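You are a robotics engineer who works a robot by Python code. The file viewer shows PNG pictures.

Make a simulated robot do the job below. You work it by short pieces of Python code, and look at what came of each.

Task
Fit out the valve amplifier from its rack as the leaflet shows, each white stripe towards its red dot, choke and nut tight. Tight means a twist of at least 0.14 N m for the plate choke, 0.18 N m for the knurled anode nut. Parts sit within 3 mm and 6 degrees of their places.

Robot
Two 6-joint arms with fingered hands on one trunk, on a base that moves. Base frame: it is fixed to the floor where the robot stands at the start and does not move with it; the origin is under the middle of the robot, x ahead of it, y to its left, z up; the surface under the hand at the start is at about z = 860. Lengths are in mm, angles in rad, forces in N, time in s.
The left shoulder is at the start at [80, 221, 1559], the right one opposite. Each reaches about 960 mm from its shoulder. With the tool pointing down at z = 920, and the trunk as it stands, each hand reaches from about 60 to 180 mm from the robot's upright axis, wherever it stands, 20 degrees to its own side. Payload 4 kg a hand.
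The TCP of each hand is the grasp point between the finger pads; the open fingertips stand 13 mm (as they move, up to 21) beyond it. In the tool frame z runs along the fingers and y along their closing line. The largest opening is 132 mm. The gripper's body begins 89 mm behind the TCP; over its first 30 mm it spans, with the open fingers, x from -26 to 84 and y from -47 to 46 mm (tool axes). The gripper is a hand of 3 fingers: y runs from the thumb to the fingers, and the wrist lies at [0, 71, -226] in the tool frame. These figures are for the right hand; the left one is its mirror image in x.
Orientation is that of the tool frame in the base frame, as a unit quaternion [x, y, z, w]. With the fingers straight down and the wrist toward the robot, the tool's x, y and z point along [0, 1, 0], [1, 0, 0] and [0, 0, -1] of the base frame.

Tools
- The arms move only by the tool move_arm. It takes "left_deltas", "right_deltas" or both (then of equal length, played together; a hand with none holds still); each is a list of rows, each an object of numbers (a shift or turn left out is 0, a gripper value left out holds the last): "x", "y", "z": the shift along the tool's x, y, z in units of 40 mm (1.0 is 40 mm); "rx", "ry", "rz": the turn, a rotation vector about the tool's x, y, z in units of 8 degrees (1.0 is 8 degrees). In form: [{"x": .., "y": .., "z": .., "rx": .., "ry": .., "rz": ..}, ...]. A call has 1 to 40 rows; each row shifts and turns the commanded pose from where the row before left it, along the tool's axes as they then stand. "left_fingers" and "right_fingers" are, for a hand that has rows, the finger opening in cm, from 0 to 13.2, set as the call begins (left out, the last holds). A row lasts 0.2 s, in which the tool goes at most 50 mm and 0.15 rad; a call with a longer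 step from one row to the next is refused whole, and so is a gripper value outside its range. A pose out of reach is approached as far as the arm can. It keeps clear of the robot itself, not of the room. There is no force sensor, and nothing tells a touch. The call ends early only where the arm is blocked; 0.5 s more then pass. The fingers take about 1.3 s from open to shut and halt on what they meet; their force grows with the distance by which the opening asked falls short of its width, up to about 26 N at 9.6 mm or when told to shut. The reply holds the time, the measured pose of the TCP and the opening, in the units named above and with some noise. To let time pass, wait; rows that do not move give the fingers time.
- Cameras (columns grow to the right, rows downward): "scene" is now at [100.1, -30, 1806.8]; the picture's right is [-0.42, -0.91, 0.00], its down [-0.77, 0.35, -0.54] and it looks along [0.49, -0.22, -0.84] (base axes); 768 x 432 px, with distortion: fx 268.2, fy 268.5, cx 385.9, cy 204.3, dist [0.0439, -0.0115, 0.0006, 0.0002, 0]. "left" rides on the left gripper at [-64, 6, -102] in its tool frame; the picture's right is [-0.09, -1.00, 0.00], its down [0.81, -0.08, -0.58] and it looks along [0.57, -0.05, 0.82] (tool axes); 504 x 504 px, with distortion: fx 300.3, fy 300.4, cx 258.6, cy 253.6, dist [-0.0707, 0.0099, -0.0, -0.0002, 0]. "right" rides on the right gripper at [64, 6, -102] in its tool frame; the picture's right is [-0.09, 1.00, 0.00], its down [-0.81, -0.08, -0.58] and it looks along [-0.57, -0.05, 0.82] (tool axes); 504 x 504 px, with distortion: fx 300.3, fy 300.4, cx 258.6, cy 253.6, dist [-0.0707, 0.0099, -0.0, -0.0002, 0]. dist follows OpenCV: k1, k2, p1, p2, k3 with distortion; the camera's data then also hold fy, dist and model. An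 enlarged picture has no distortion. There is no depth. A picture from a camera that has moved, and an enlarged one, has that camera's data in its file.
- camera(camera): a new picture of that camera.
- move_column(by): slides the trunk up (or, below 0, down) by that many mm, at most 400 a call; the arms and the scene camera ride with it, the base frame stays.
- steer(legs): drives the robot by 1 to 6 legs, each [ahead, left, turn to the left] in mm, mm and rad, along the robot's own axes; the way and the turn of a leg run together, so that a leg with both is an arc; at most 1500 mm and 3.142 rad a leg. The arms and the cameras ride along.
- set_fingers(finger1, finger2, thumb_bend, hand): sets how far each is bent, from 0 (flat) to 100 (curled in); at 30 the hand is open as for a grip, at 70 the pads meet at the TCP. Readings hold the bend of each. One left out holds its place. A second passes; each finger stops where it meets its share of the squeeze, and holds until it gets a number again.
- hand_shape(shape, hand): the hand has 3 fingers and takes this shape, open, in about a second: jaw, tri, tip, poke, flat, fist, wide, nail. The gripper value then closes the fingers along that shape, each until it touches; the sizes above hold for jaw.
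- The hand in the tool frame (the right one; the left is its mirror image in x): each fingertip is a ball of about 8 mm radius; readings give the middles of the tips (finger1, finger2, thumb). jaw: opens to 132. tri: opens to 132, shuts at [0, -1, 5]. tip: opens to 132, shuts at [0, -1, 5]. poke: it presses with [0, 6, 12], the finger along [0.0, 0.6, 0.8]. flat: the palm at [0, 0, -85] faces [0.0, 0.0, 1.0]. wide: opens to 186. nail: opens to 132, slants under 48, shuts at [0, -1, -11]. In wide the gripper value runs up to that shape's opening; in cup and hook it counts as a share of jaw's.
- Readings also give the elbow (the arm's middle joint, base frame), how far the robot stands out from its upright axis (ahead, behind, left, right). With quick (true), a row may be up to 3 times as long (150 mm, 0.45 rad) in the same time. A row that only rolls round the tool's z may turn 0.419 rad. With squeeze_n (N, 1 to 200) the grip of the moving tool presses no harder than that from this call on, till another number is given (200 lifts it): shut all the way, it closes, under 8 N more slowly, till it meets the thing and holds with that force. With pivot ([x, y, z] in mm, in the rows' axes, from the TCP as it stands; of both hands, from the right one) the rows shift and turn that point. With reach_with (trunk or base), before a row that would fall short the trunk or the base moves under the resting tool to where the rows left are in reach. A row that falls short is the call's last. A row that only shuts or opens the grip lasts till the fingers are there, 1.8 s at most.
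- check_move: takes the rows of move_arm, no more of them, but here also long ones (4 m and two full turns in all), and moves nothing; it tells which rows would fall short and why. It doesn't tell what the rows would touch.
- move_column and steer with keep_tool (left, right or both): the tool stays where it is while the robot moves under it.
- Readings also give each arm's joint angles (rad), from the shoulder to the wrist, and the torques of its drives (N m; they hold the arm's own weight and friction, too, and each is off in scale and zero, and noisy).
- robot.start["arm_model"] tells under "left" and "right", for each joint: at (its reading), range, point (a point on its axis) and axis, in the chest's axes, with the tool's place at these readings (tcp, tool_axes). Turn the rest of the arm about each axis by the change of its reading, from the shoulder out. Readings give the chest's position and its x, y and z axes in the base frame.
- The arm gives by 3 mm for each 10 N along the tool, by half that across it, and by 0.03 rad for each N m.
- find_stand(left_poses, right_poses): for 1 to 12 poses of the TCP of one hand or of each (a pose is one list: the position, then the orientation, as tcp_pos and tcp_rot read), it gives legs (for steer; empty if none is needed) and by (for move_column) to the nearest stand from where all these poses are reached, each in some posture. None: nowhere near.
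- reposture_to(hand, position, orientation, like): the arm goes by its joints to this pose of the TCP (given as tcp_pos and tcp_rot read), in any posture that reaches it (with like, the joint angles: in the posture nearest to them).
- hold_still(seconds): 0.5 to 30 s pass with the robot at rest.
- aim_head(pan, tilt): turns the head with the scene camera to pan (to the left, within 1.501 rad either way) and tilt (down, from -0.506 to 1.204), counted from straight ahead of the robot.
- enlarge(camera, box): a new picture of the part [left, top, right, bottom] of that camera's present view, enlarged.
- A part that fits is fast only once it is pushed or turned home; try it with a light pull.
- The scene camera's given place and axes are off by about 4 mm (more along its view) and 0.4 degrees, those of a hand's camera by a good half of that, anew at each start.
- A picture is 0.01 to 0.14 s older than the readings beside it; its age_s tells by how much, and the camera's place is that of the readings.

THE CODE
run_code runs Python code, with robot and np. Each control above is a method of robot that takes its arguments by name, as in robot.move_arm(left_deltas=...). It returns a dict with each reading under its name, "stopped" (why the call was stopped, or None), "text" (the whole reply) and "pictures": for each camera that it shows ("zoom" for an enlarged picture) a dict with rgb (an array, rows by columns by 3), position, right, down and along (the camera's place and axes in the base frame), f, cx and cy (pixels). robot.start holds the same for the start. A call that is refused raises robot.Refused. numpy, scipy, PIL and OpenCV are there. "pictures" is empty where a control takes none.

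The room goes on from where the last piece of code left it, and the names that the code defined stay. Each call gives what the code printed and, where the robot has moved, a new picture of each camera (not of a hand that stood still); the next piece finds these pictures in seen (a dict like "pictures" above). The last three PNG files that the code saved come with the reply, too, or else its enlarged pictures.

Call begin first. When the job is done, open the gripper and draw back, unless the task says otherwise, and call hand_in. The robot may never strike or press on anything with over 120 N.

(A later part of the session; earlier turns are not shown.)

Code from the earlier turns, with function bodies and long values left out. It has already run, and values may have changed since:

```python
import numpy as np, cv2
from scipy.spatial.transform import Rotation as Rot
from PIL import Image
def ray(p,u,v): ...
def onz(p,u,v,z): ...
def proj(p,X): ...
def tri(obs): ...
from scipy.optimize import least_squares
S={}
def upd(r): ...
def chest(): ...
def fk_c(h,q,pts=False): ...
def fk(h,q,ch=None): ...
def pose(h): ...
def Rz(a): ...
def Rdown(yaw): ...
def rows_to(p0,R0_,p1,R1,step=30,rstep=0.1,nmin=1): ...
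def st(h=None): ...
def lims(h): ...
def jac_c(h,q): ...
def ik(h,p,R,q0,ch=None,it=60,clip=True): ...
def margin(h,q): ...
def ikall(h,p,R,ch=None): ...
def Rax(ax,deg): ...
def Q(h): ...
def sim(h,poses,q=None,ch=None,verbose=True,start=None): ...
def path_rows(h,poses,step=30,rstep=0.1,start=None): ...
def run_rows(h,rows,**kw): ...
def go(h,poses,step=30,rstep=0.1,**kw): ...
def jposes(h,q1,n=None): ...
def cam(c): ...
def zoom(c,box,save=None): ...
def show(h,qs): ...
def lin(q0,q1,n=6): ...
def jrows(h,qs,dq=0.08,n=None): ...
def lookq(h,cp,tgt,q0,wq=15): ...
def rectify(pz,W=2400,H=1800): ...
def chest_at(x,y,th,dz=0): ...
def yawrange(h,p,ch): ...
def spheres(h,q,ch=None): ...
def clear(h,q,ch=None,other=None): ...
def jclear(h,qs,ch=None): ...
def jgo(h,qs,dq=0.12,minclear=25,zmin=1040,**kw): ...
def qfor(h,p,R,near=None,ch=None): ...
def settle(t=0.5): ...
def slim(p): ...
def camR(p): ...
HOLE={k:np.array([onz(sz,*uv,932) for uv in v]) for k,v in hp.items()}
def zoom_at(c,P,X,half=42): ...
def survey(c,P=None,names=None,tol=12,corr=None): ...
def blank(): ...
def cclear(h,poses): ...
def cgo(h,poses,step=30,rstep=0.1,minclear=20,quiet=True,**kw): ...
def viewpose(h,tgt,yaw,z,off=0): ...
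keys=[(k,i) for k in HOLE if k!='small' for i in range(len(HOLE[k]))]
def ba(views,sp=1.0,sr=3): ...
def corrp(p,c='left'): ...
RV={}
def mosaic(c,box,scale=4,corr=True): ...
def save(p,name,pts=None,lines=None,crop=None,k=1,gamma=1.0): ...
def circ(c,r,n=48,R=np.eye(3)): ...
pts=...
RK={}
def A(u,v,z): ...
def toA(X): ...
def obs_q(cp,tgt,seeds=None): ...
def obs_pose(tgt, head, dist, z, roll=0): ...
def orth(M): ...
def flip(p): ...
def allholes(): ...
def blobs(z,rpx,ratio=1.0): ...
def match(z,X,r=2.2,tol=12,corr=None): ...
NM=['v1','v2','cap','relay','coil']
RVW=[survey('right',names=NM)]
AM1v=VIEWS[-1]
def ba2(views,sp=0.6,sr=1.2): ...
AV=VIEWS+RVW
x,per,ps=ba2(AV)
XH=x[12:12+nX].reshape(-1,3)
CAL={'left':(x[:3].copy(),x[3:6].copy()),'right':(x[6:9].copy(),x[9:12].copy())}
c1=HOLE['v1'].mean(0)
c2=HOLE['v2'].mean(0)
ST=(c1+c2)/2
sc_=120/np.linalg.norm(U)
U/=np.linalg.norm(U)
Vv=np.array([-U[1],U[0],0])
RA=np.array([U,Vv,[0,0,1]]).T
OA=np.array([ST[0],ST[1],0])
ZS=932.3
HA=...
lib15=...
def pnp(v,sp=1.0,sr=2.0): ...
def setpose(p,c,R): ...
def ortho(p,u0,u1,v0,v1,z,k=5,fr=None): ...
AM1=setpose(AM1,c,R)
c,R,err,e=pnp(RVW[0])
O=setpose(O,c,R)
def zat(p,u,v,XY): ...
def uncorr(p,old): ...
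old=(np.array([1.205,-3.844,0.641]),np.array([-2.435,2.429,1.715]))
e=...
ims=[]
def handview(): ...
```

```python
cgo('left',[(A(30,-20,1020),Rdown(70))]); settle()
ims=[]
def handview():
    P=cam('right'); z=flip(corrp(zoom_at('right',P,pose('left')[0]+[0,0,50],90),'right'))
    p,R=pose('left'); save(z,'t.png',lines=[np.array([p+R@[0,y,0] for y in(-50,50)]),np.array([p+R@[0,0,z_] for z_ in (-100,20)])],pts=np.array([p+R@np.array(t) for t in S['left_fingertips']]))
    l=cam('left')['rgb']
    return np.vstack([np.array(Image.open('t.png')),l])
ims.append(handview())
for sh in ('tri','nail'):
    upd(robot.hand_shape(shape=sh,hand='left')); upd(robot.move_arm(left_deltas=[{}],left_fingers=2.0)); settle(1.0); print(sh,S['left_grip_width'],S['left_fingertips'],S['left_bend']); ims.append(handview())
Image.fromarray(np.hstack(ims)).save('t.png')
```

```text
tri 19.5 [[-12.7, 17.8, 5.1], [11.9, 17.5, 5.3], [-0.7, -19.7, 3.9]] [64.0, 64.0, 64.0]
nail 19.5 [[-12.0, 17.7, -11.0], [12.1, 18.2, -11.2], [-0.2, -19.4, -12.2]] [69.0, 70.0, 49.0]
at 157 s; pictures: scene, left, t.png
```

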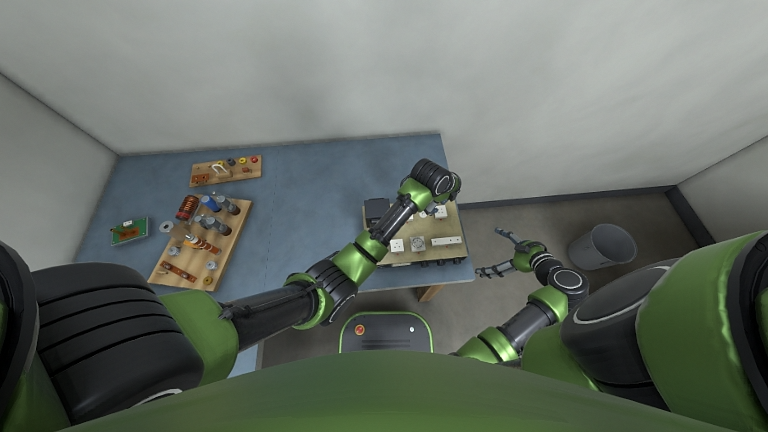

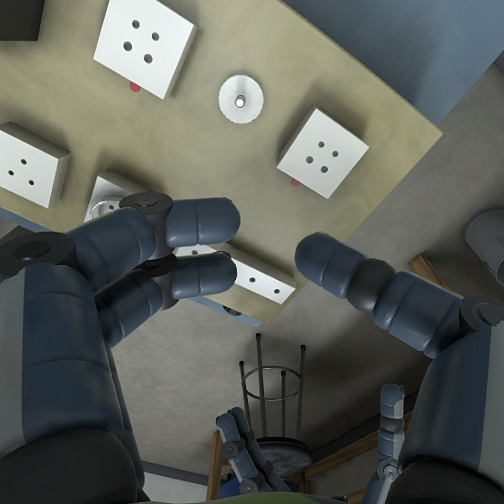

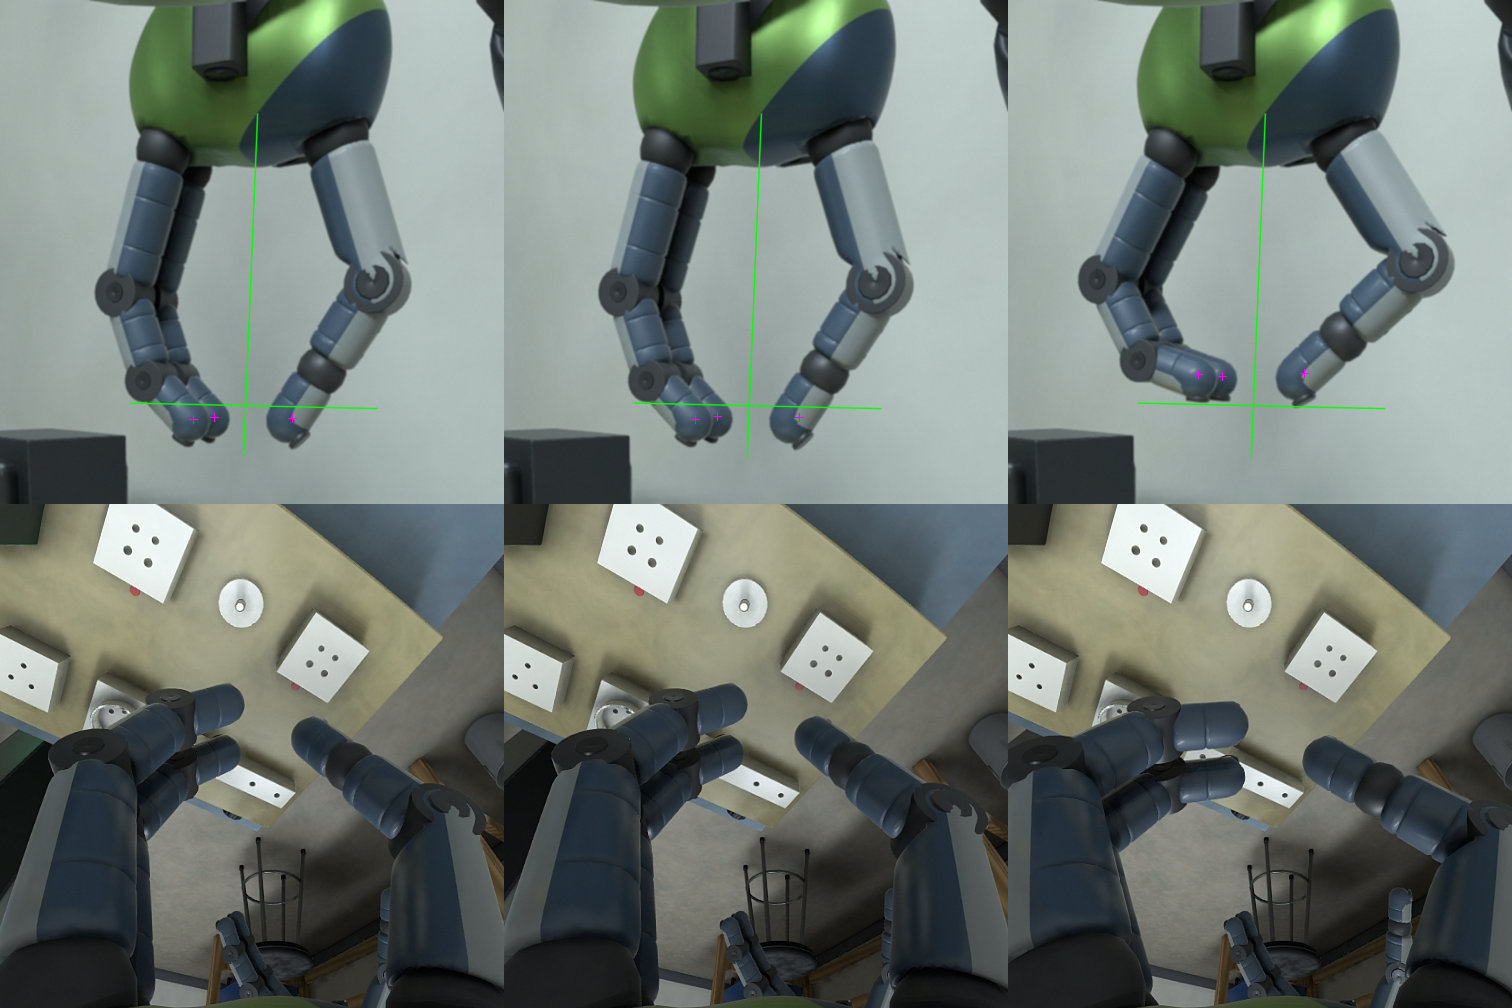

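```python
HE={}
for h in ('left','right'):
    L_=[(v,p_) for v,p_ in zip(AV,ps) if v['cam']==h]
    t_=np.array([v['tcp'][1].T@(c-v['tcp'][0]) for v,(c,R) in L_]); r_=Rot.from_matrix([v['tcp'][1].T@R for v,(c,R) in L_])
    HE[h]=(t_.mean(0),r_.mean().as_matrix()); print(h,HE[h][0],t_.std(0))
lib16=r'''
def tool_from_cam(h,c,R):
    Rt=R@HE[h][1].T; return c-Rt@HE[h][0],Rt
def fused(h):
    P=corrp(cam(h),h); p1,R1=tool_from_cam(h,P['position'],orth(camR(P))); p2,R2=pose(h)
    return (p1+p2)/2, Rot.from_matrix([R1,R2]).mean(weights=[0.6,0.4]).as_matrix()
def goto(h,p,R,step=25,rstep=0.1,st0=None,**kw):
    c=cclear(h,[(p,R)]); assert c['err']<1.0 and min(c['leaf'],c['wall'],c['arm'])>15,c
    p0,Ra=st0 or fused(h)
    run_rows(h,rows_to(p0,Ra,np.array(p,float),R,step,rstep),**kw); settle()
def rel(h,d=(0,0,0),rv=(0,0,0),pivot=None,step=10,rstep=0.08,wait=True,**kw):
    # world-frame shift d (mm) and turn rv (deg) about pivot (world point; default TCP)
    p0,Ra=pose(h); dR=Rot.from_rotvec(np.radians(rv)).as_matrix(); pv=p0 if pivot is None else np.array(pivot,float)
    n=int(max(1,np.ceil(np.linalg.norm(d)/step),np.ceil(np.radians(np.linalg.norm(rv))/rstep))); rows=[]; pa,Rb=p0,Ra
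    for i in range(1,n+1):
        Ri=Rot.from_rotvec(np.radians(rv)*i/n).as_matrix(); pi=pv+Ri@(p0-pv)+np.array(d,float)*i/n
        rows+=rows_to(pa,Rb,pi,Ri@Ra,1e9,1e9); pa,Rb=pi,Ri@Ra
    r=run_rows(h,rows,**kw); stp=r['stopped']
    if wait: settle()
    return stp
def grip(w,sq=None,h='left',t=0.5):
    kw={h+'_fingers':w/10}
    if sq: kw['squeeze_n']=sq
    upd(robot.move_arm(**{h+'_deltas':[{}]},**kw)); settle(t); print('grip',S[h+'_grip_width'],S[h+'_fingertips'],S[h+'_bend'])
def yawof(R): return np.degrees(np.arctan2(R[1,1],R[0,1]))
def transfer(h,p,R,lift=0.2,zmin=1060,dq=0.12,q5=None):
    q=qfor(h,p,R); assert q is not None
    qm=(Q(h)+q)/2; qm[3]+=lift; qm[5]=q5 or max(qm[5]-lift,-1.9)
    jgo(h,[qm,q],zmin=zmin,dq=dq); settle(); goto(h,p,R)
'''
open('lib16.py','w').write(lib16); exec(lib16)
upd(robot.hand_shape(shape='jaw',hand='left'))
goto('left',A(20,-30,1120),Rdown(65),left_fingers=5.0)
CH=RK['choketop'].copy()
transfer('left',[CH[0],CH[1],1100],Rdown(210)); st('left')
```

```text
left [ -60.94     8.233 -100.628] [0.656 0.706 0.627]
right [  61.867    7.098 -102.84 ] [0.671 0.648 0.427]
clear {'leaf': 121, 'wall': 146, 'z': 1078, 'arm': 166}
left p [ 730.6  -39.9 1100. ] y [-0.867 -0.498  0.005] z [-0.005 -0.001 -1.   ] w 49.2 q [0.775, 0.136, 0.0, 1.948, -0.394, -1.504, -2.59]
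base [46.4, -99.1, -0.897] chest [47.1, -100.1, 1557.6] t 172.5 stopped None
at 172 s; pictures: scene, left
```

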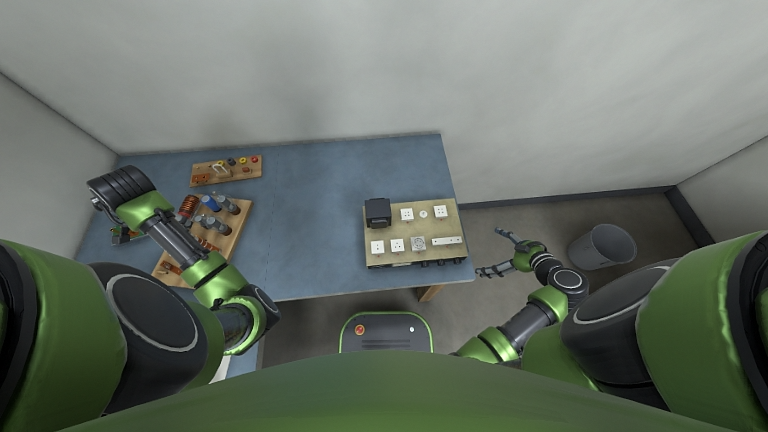

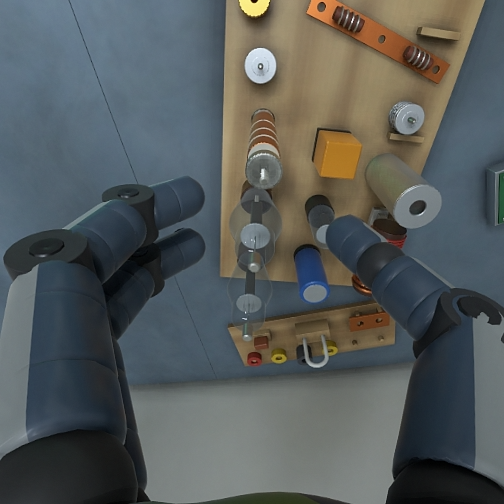

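```python
R=Rdown(210); p=np.r_[CH[:2],1005]-1.75*R[:,1]
goto('left',p+[0,0,50],R); goto('left',p,R,step=15); st('left')
P=cam('left'); z=corrp(zoom_at('left',P,np.r_[CH[:2],1005],110)); pf,Rf=fused('left')
save(z,'a.png',lines=[circ(np.r_[CH[:2],zz],10) for zz in (1031.8,1000,884.2)],pts=[np.r_[CH[:2],1047.1]],k=2); print(pf-p)
```

```text
left p [ 730.6  -37.1 1004.7] y [-0.864 -0.504 -0.   ] z [ 0.002 -0.004 -1.   ] w 49.2 q [0.782, 0.065, 0.0, 1.747, -0.419, -1.248, -2.477]
base [46.4, -99.1, -0.897] chest [47.1, -100.1, 1557.6] t 175.7 stopped None
[-1.624  1.057  0.185]
at 176 s; pictures: scene, left, a.png
```

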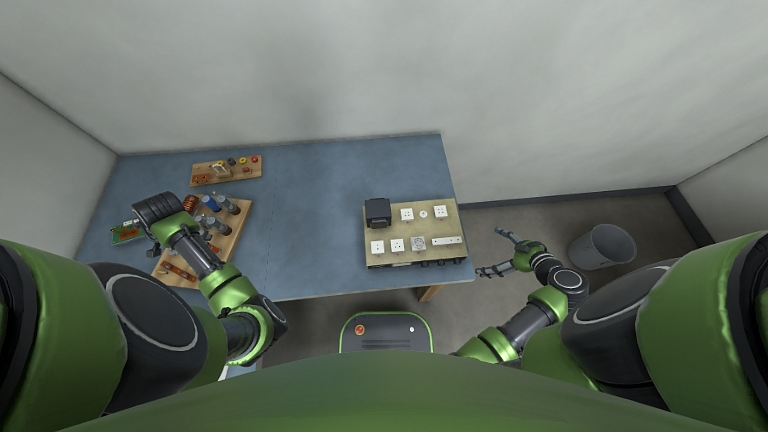

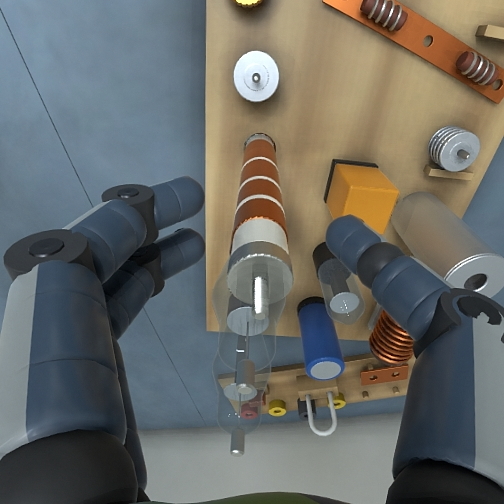

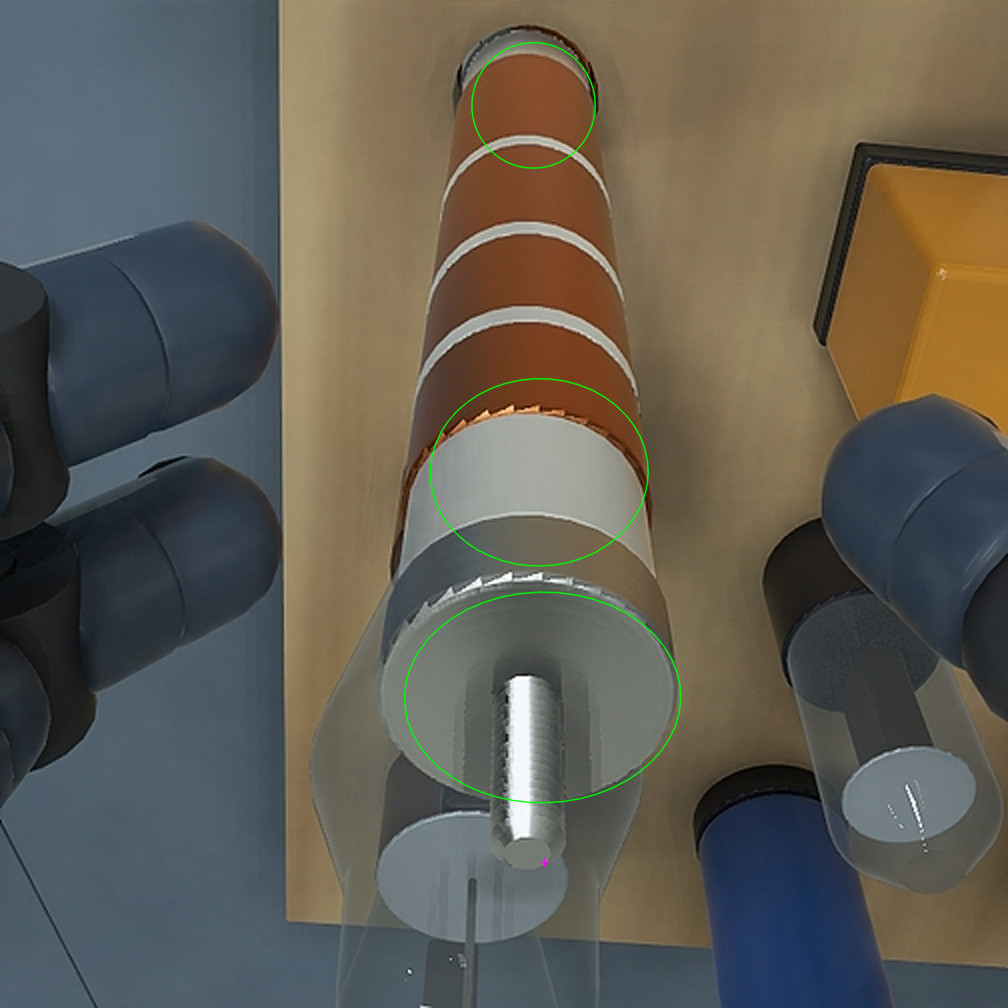

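```python
def intool(z,u,v,zw,k=1,h='left'):
    X=onz(z,(u+0.5)/k-0.5,(v+0.5)/k-0.5,zw); Rc=camR(z)*([-1,-1,1] if z.get('flipped') else 1); p,R=tool_from_cam(h,z['position'],orth(Rc)); return R.T@(X-p)
print(intool(z,528,684,1031.8,2),intool(z,528,853,1047.1,2),intool(z,526,97,884.2,2))
o=intool(z,528,684,1031.8,2); d=pose('left')[1]@np.array([o[0],o[1]-1.7,0]); print(d)
if np.linalg.norm(d)>0.7: rel('left',d)
grip(0,sq=20,t=1.0)
P=cam('left'); z=corrp(zoom_at('left',P,np.r_[CH[:2],1005],110)); save(z,'a.png',k=1.5)
```

```text
[  0.802   2.502 -26.129] [  1.85    2.429 -41.427] [  0.743   2.608 121.471]
[-0.289 -1.096  0.003]
grip 14.1 [[-12.6, 14.6, 4.2], [11.9, 18.0, 5.5], [0.1, -12.4, 3.2]] [66.0, 64.0, 67.0]
at 180 s; pictures: scene, left, a.png
```

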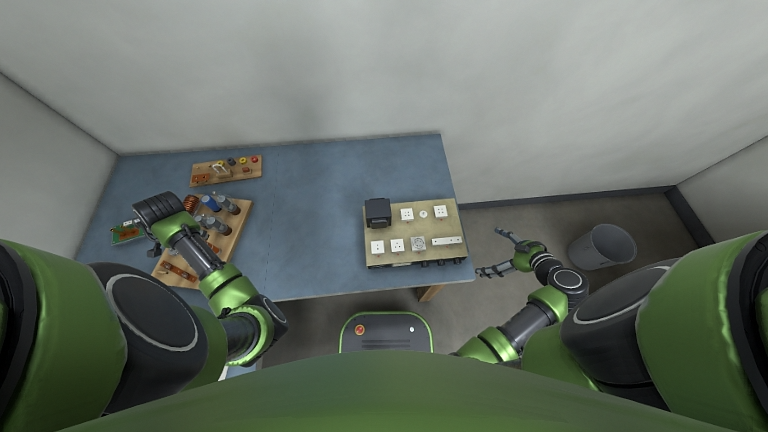

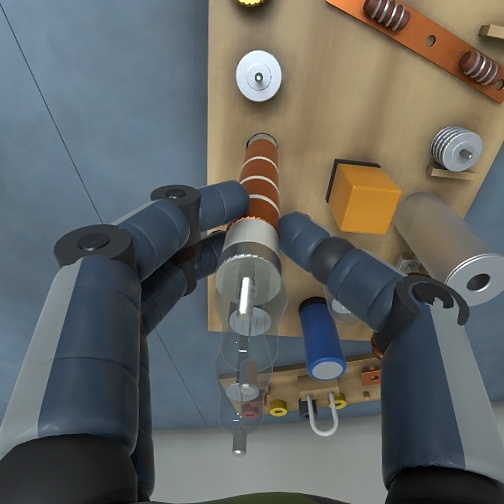

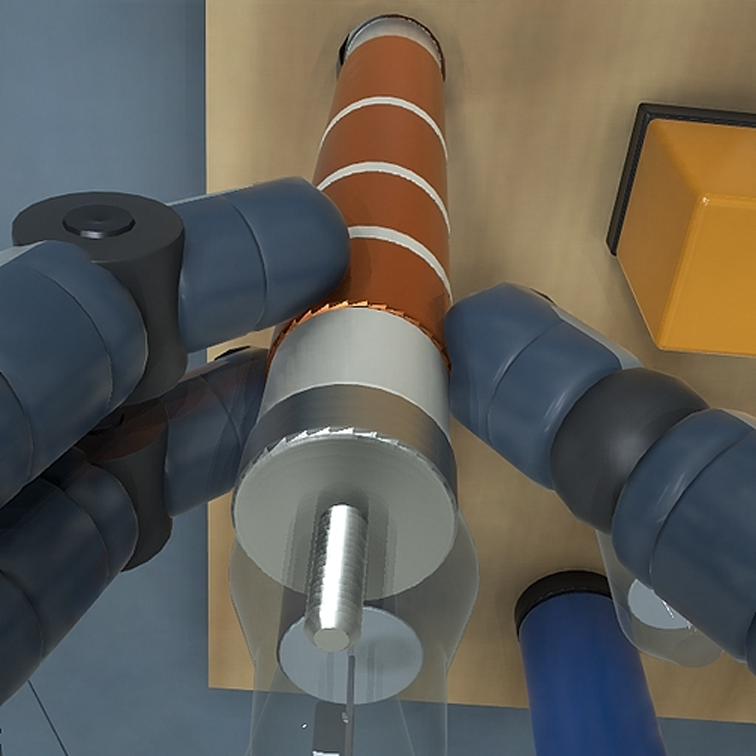

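```python
print(intool(z,345,515,1031.8,1.5),intool(z,330,636,1047.1,1.5))
grip(32)
rel('left',pose('left')[1]@np.array([0,-3.3,0]))
grip(0,sq=20,t=1.0)
P=cam('left'); z=corrp(zoom_at('left',P,np.r_[CH[:2],1005],110)); save(z,'a.png',k=1.5)
```

```text
[  1.229   6.32  -26.878] [  1.46    7.069 -42.178]
grip 32.4 [[-11.4, 23.8, 4.8], [12.5, 23.6, 4.8], [0.3, -25.0, 3.9]] [60.0, 60.0, 60.0]
grip 12.8 [[-12.0, 13.5, 4.2], [11.7, 15.2, 5.5], [0.4, -15.0, 4.4]] [67.0, 66.0, 66.0]
at 185 s; pictures: scene, a.png
```

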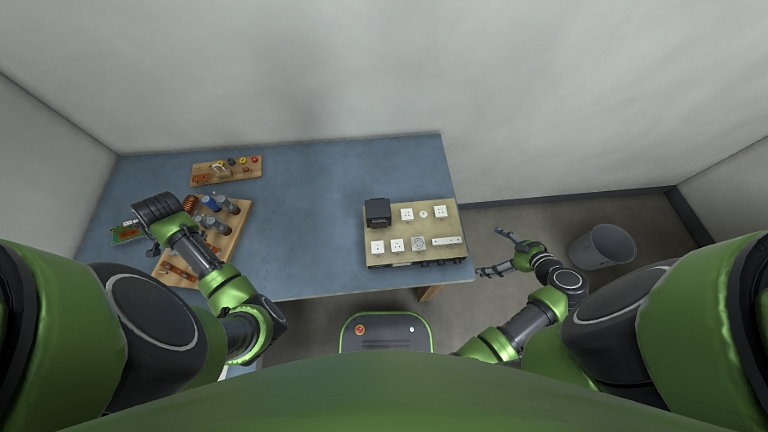

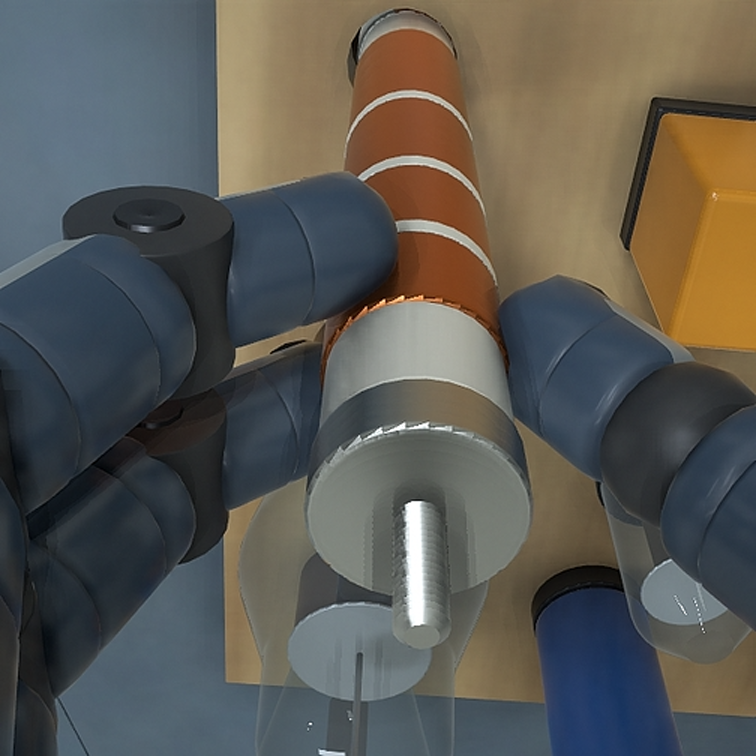

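```python
print(intool(z,420,509,1031.8,1.5),intool(z,423,634,1047.1,1.5))
rel('left',[0,0,25],step=5); rel('left',[0,0,45],step=15); st('left'); print(S['left_fingertips'])
P=cam('left'); z=corrp(zoom_at('left',P,pose('left')[0],110)); save(z,'a.png',k=1.5)
zz=zoom('scene',[150,190,260,290])
save(zz,'b.png',k=1.5)
```

```text
[  0.465   1.907 -27.461] [  0.946   1.718 -42.76 ]
left p [ 735.   -35.1 1076.1] y [-0.864 -0.504  0.001] z [ 0.001 -0.003 -1.   ] w 12.9 q [0.784, 0.113, 0.0, 1.897, -0.398, -1.429, -2.56]
base [46.4, -99.1, -0.897] chest [47.4, -100.1, 1557.6] t 188.6 stopped None
[[-12.0, 13.5, 4.2], [11.7, 15.2, 5.5], [-0.2, -14.3, 2.4]]
at 189 s; pictures: scene, left, a.png, b.png
```

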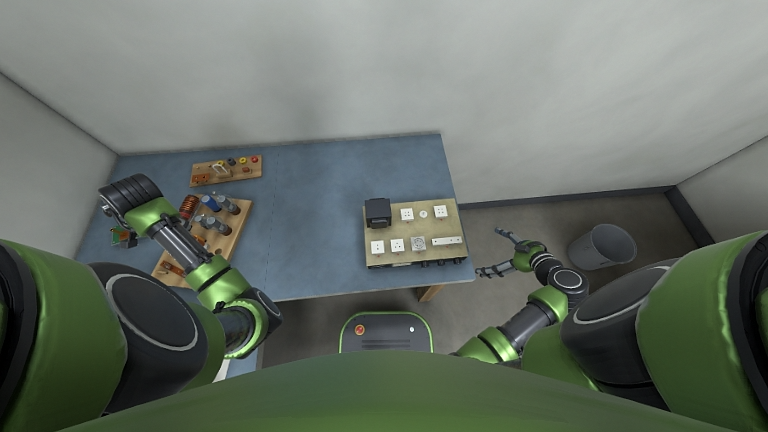

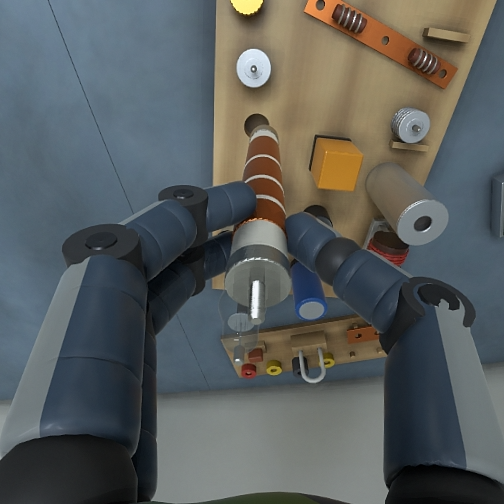

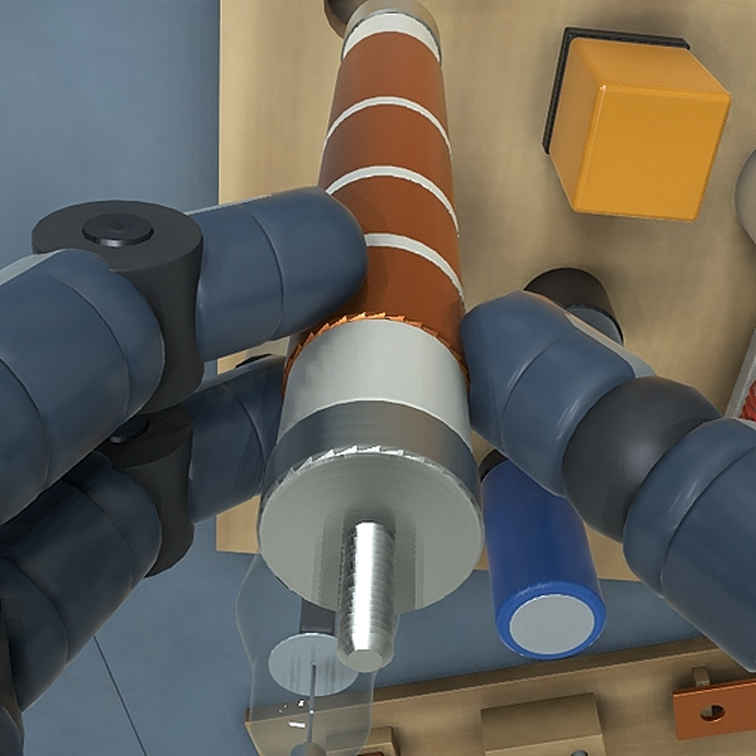

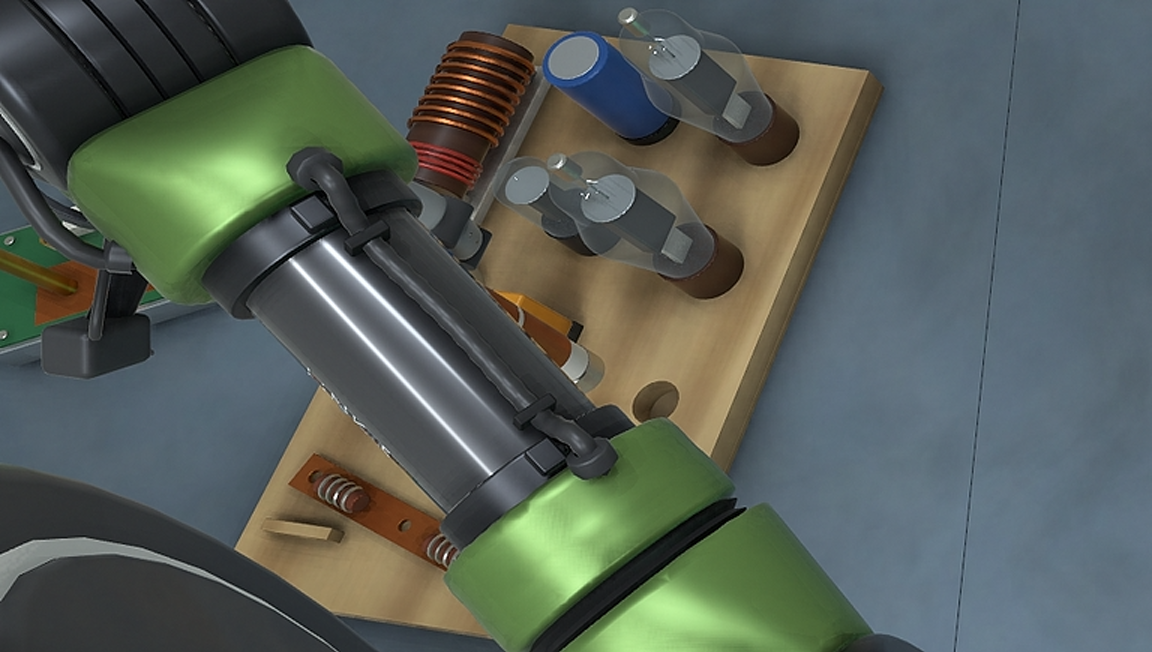

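```python
lib17=r'''
def shoulder(h='left'):
    c,C=chest(); return c+C@np.array([74,221 if h=='left' else -221,0])
def arc(p0,y0,p1,y1,n=8):
    s=shoulder()[:2]; a0=np.arctan2(*(np.array(p0)[:2]-s)[::-1]); a1=np.arctan2(*(np.array(p1)[:2]-s)[::-1]); r0=np.linalg.norm(np.array(p0)[:2]-s); r1=np.linalg.norm(np.array(p1)[:2]-s)
    out=[]
    for t in np.linspace(0,1,n+1)[1:]:
        a=a0+(a1-a0)*t; r=r0+(r1-r0)*t; out.append((np.r_[s+r*np.array([np.cos(a),np.sin(a)]),p0[2]+(p1[2]-p0[2])*t],Rdown(y0+(y1-y0)*t)))
    return out
'''
open('lib17.py','w').write(lib17); exec(lib17)
p0=np.array([680,-45,1180.]); p1=A(0,0,1180)
W=[(np.array([690,-40,1110.]),Rdown(208)),(p0,Rdown(205))]+arc(p0,205,p1,115)+[(A(0,0,1100),Rdown(115))]
print(cclear('left',W))
cgo('left',W,step=30); settle(); st('left')
```

```text
{'leaf': 123, 'wall': 225, 'z': 1078, 'arm': 158, 'err': np.float64(0.0), 'margin': 0.27}
left p [ 247.1 -574.7 1096.6] y [-0.425  0.905  0.003] z [ 0.003  0.005 -1.   ] w 13.1 q [-0.778, 0.342, 0.0, 1.653, -0.349, -1.388, -2.642]
base [46.4, -99.1, -0.897] chest [45.0, -103.0, 1557.3] t 197.8 stopped None
at 198 s; pictures: scene, left
```

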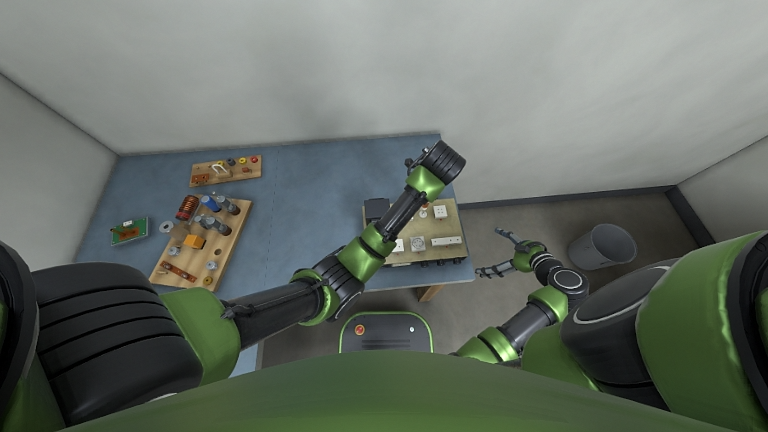

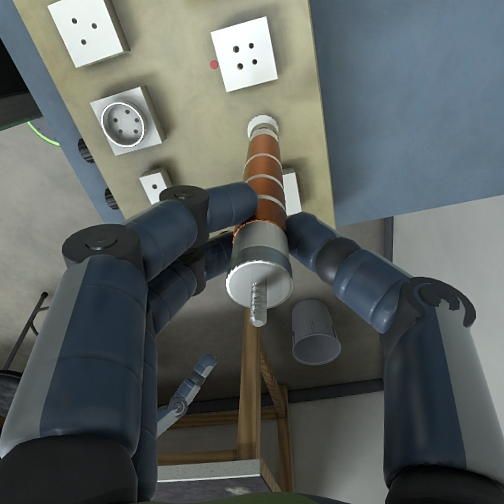

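```python
lib18=r'''
HIDE=set()
def locate(c,P=None,names=None):
    P=P or cam(c); names=names or [k for k in HOLE if k not in HIDE]
    v=survey(c,P,names=names,tol=4,corr=lambda z:corrp(z,c))
    if len(v['obs'])<2:
        print('locate',c,'no features'); Pc=corrp(P,c); return P,Pc['position'],orth(camR(Pc))
    cc,R,err,e=pnp(v)
    if err>0.3:
        Y=(np.array([HOLE[o[0]][o[1]] for o in v['obs']])-cc)@R; r=np.linalg.norm((Y[:,:2]/Y[:,2:]-np.array([o[2:4] for o in v['obs']]))*Y[:,2:],axis=1)
        v['obs']=[o for o,k in zip(v['obs'],r) if k<0.3]
        if len(v['obs'])>=2: cc,R,err,e=pnp(v)
    print('locate',c,len(v['obs']),sorted(set(o[0] for o in v['obs'])),'err %.2f'%err,e.round(1))
    return P,cc,R
def look(c,pts,pad=15,scale=6,names=None):
    P,cc,R=locate(c,names=names); uv=np.atleast_2d(proj(setpose(P,cc,R),pts))
    t=int(504/scale); lo=uv.min(0)-pad; hi=uv.max(0)+pad; mid=(lo+hi)/2; hw=np.maximum((hi-lo)/2,t/2+0.5)
    mid=np.clip(mid,np.minimum(hw,252),504-np.minimum(hw,252)); box=np.clip(np.r_[mid-hw,mid+hw],0,504)
    m=setpose(mosaic(c,box,scale,corr=False),cc,R); m['c']=cc; m['R']=R; m['cam']=c
    return flip(m) if c=='right' else m
def frame(x,R0_=np.eye(3)): return np.array(x[:3]),Rot.from_rotvec(np.radians(x[3:6])).as_matrix()@R0_
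def sil(p,b,Rp,seg,n=12):
    # silhouette points (2 x n x 3) of the cylinder segment (h0,h1,r) on axis through b
    a=Rp[:,2]; w=np.array(p['position'])-b; w=w-a*(w@a); D=np.linalg.norm(w); w/=D; s=np.cross(a,w); h0,h1,r=seg[:3]
    cs=r/D; sn=np.sqrt(1-cs*cs); hs=np.linspace(h0,h1,n)[:,None]
    return np.array([b+hs*a+r*(cs*w+sg*sn*s) for sg in(1,-1)])
def edge_search(g,uv,nrm,w):
    ts=np.arange(-w,w+0.01,0.5); tg=np.c_[-nrm[:,1],nrm[:,0]]; prof=0
    for o in (-2,-1,0,1,2):
        pp=(uv+o*tg)[:,None,:]+ts[None,:,None]*nrm[:,None,:]
        prof=prof+cv2.remap(g,pp[...,0].astype(np.float32),pp[...,1].astype(np.float32),cv2.INTER_LINEAR,borderMode=cv2.BORDER_REPLICATE)/5
    gr=np.linalg.norm(prof[:,4:]-prof[:,:-4],axis=2); tt=ts[2:-2]; j=(gr*(1-0.3*np.abs(tt)/w)).argmax(1); out=[]
    for i,k in enumerate(j):
        l=max(0,k-3); r=min(len(tt),k+4); ww=np.maximum(gr[i,l:r]-0.5*gr[i,k],0)+1e-9; out.append((tt[l:r]*ww).sum()/ww.sum())
    return np.array(out),gr[np.arange(len(j)),j]
def fitedges(ims,curves,x0,R0_=np.eye(3),prior=(3,3,3,2,2,0.01),ws=(3,1.5,0.8,0.5),minG=8,xp=None):
    # curves(p,b,Rp)-> list of 3D polylines expected to be picture edges
    x=np.array(x0,float); xp=x.copy() if xp is None else np.array(xp,float); G=[cv2.GaussianBlur(p['rgb'].astype(np.float32),(0,0),0.8) for p in ims]
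    for w in ws:
        T=[]
        for p,g in zip(ims,G):
            b,Rp=frame(x,R0_); Ti=[]
            for cv_ in curves(p,b,Rp):
                uv=proj(p,cv_); t=np.gradient(uv,axis=0); t/=np.linalg.norm(t,axis=1)[:,None]; n=np.c_[-t[:,1],t[:,0]]
                s=p['f']/((cv_.mean(0)-p['position'])@p['along']); d,st_=edge_search(g,uv,n,max(3,w*s))
                ok=(st_>minG)&(uv.min(1)>4)&(uv[:,0]<g.shape[1]-4)&(uv[:,1]<g.shape[0]-4); Ti.append((uv+d[:,None]*n,n,ok,s))
            T.append(Ti)
        def f(x,parts=False):
            b,Rp=frame(x,R0_); res=[]
            for p,Ti in zip(ims,T):
                for cv_,(tg,n,ok,s) in zip(curves(p,b,Rp),Ti): res.append((((proj(p,cv_)-tg)*n).sum(1)/s)[ok])
            return res if parts else np.r_[np.concatenate(res)/0.15,(x-xp)/np.array(prior)]
        x=least_squares(f,x,loss='soft_l1' if w>1 else 'cauchy',f_scale=1.5).x
    print('fit res',[ (len(r),round(float(np.median(r)),2),round(float(np.std(r)),2)) if len(r) else None for r in f(x,True)])
    return x
def drawfit(ims,curves,x,R0_=np.eye(3),name='a.png',extra=None,pts=None,H=900):
    out=[]; b,Rp=frame(x,R0_)
    for p in ims:
        k=min(2,H/p['rgb'].shape[0],900/p['rgb'].shape[1]); save(p,'t.png',lines=list(curves(p,b,Rp))+(extra or []),pts=pts,k=k); out.append(np.array(Image.open('t.png')))
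    h=max(o.shape[0] for o in out); Image.fromarray(np.hstack([np.pad(o,((0,h-o.shape[0]),(0,4),(0,0))) for o in out])).save(name); import os; os.remove('t.png')
'''
open('lib18.py','w').write(lib18); exec(lib18)
goto('left',A(0,0,1080)-2.5*Rdown(192)[:,1],Rdown(192),rstep=0.1); st('left')
IO=look('right',[A(0,0,915),A(0,0,1110)],pad=18,scale=5); IL=look('left',[A(0,0,915),A(0,0,1060)],pad=35)
drawfit([IO,IL],lambda p,b,R:[],np.zeros(6),pts=[A(0,0,z) for z in range(920,1120,10)],H=1100)
```

```text
left p [ 248.  -574.4 1082.1] y [-0.979 -0.204  0.003] z [-0.003  0.003 -1.   ] w 12.5 q [-0.829, 0.552, 0.0, 1.272, -0.719, -1.995, -1.457]
base [46.4, -99.1, -0.897] chest [44.9, -103.4, 1557.3] t 201.6 stopped None
locate right 15 ['cap', 'coil', 'relay', 'v1', 'v2'] err 0.24 [-0.2 -0.5 -0.6  0.8 -0.6  0.6]
locate left 8 ['v1', 'v2'] err 0.04 [ 0.   0.2  1.5 -0.1  0.1  1. ]
at 202 s; pictures: scene, left, a.png
```

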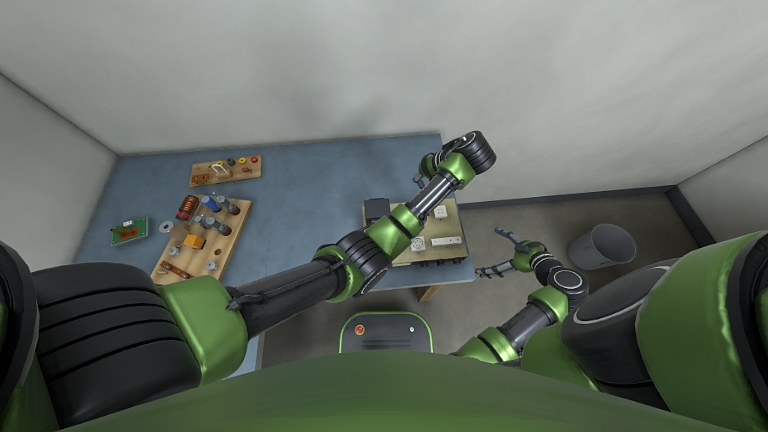

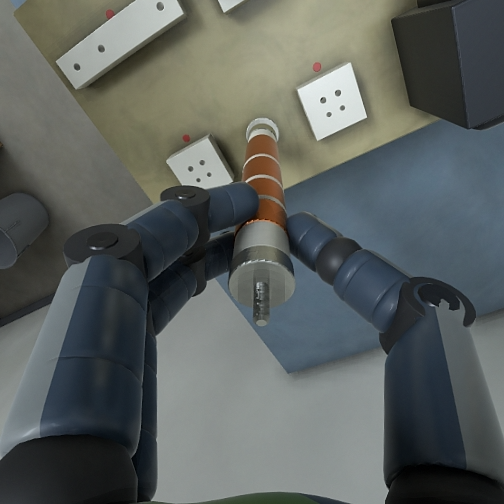

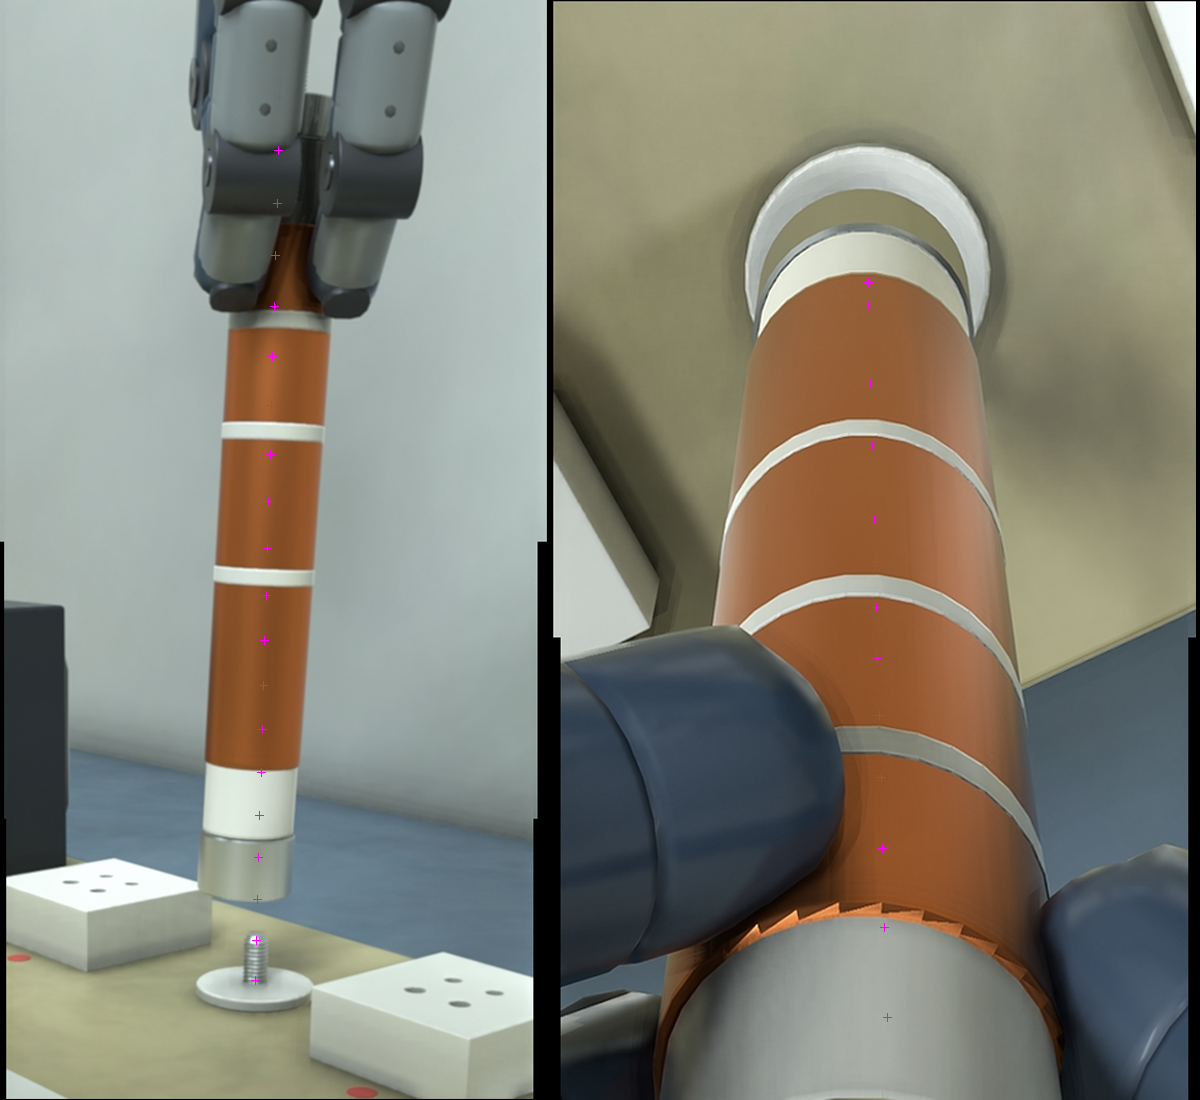

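```python
def arcpts(p,b,Rp,h,r,half=60,n=14,far=False):
    a=Rp[:,2]; w=np.array(p['position'])-b; w=w-a*(w@a); w/=np.linalg.norm(w); s=np.cross(a,w); t=np.radians(np.linspace(-half,half,n))[:,None]
    return b+h*a+r*((-1 if far else 1)*np.cos(t)*w+np.sin(t)*s)
def cv_choke(p,b,R):
    if p['cam']=='right': return [*sil(p,b,R,(16,29,10.5),5),*sil(p,b,R,(33,120,10.9),20),arcpts(p,b,R,0,10.8)]
    return [*sil(p,b,R,(35,100,10.9),20)]
xc=fitedges([IO,IL],cv_choke,np.r_[A(0,0,942)+[0,2,0],1.5,0,0]); print(xc,toA(xc[:3]))
drawfit([IO,IL],cv_choke,xc,H=1100)
```

```text
fit res [(5, 0.0, 0.03), (5, -0.07, 0.0), (20, 0.09, 0.04), (20, -0.1, 0.07), (14, -0.02, 0.17), (16, -0.09, 0.09), (18, 0.12, 0.14)]
[ 246.122 -571.068  942.644    2.038    0.312    0.   ] [ -0.963  -3.473 942.644]
at 202 s; pictures: a.png
```

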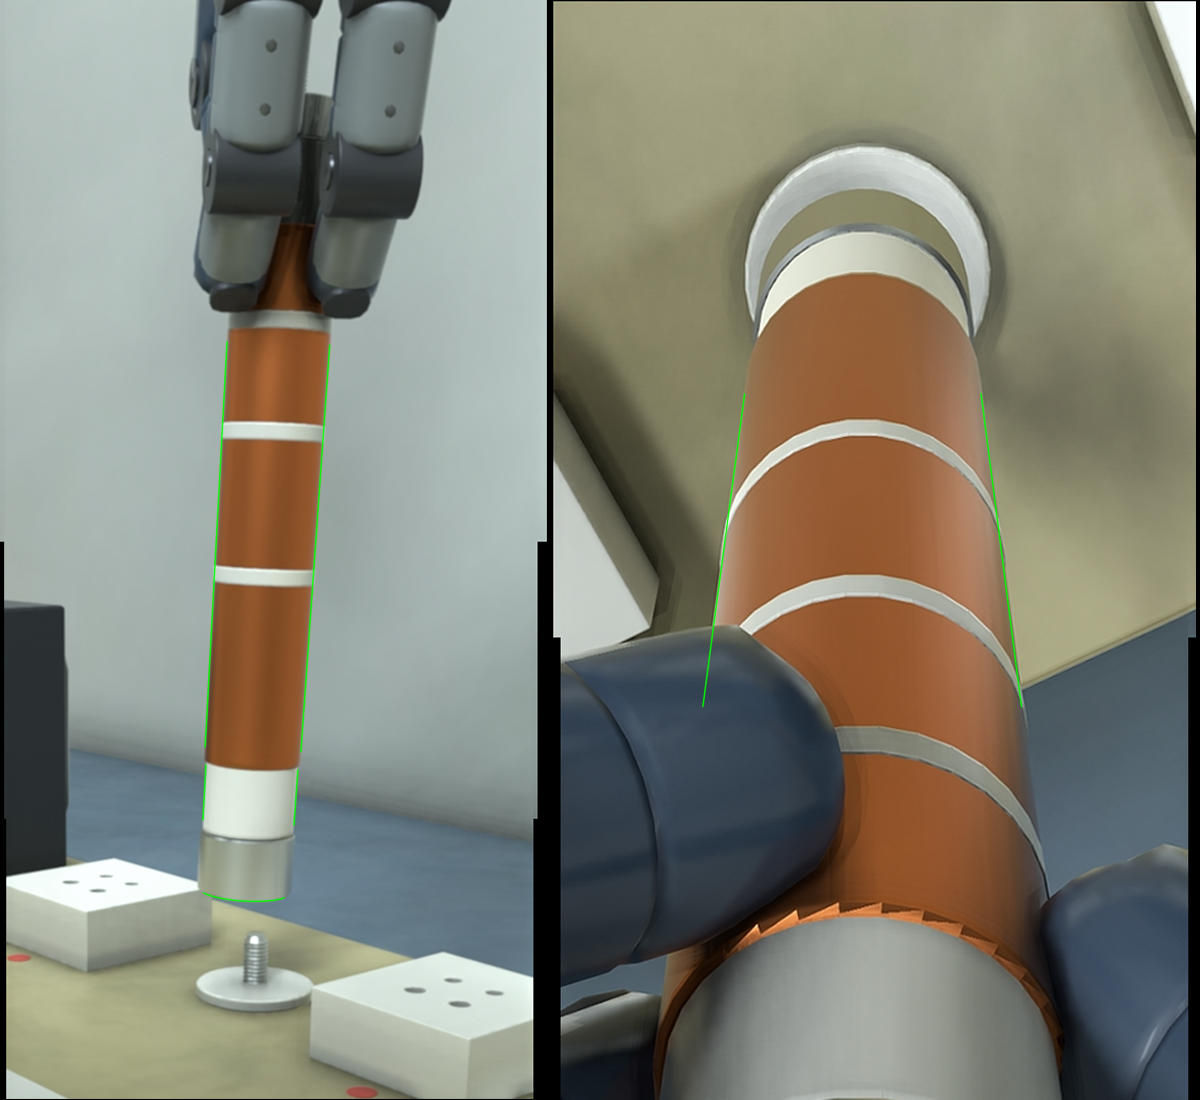

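```python
def correct(x,target,R0_=np.eye(3),Rt=np.eye(3),extra=0,**kw):
    b,Rp=frame(x,R0_); rv=np.degrees(Rot.from_matrix(Rz(extra)@Rt@Rp.T).as_rotvec())
    return rel('left',np.array(target)-b,rv,pivot=b,**kw)
def meas_choke(z,tilt=(0,0)):
    global IO,IL
    IO=look('right',[A(0,0,915),A(0,0,1075)],pad=12,scale=5); IL=look('left',[A(0,0,915),A(0,0,1050)],pad=30)
    x=fitedges([IO,IL],cv_choke,np.r_[A(0,0,z),*tilt,0]); print('foot (amp)',toA(x[:3]),'tilt',x[3:5]); return x
correct(xc,A(0,0,934.5),extra=-7)
xc=meas_choke(934.5); drawfit([IO,IL],cv_choke,xc); st('left')
```

```text
locate right 13 ['coil', 'relay', 'v1', 'v2'] err 0.10 [-0.2 -0.7 -0.8  1.  -0.5  0.6]
locate left 8 ['v1', 'v2'] err 0.15 [ 1.3  0.3  0.8 -0.5 -1.  -0.5]
fit res [(5, 0.04, 0.03), (5, -0.08, 0.03), (20, 0.08, 0.11), (20, -0.09, 0.06), (13, 0.01, 0.23), (16, -0.07, 0.11), (19, 0.07, 0.15)]
foot (amp) [ -0.619  -0.338 934.464] tilt [-0.054  0.051]
left p [ 249.7 -572.8 1072.8] y [-0.996 -0.086  0.005] z [-0.001 -0.04  -0.999] w 12.5 q [-0.834, 0.49, 0.0, 1.349, -0.726, -1.902, -1.532]
base [46.4, -99.1, -0.897] chest [44.9, -103.1, 1557.4] t 203.1 stopped None
at 203 s; pictures: scene, left, a.png
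```

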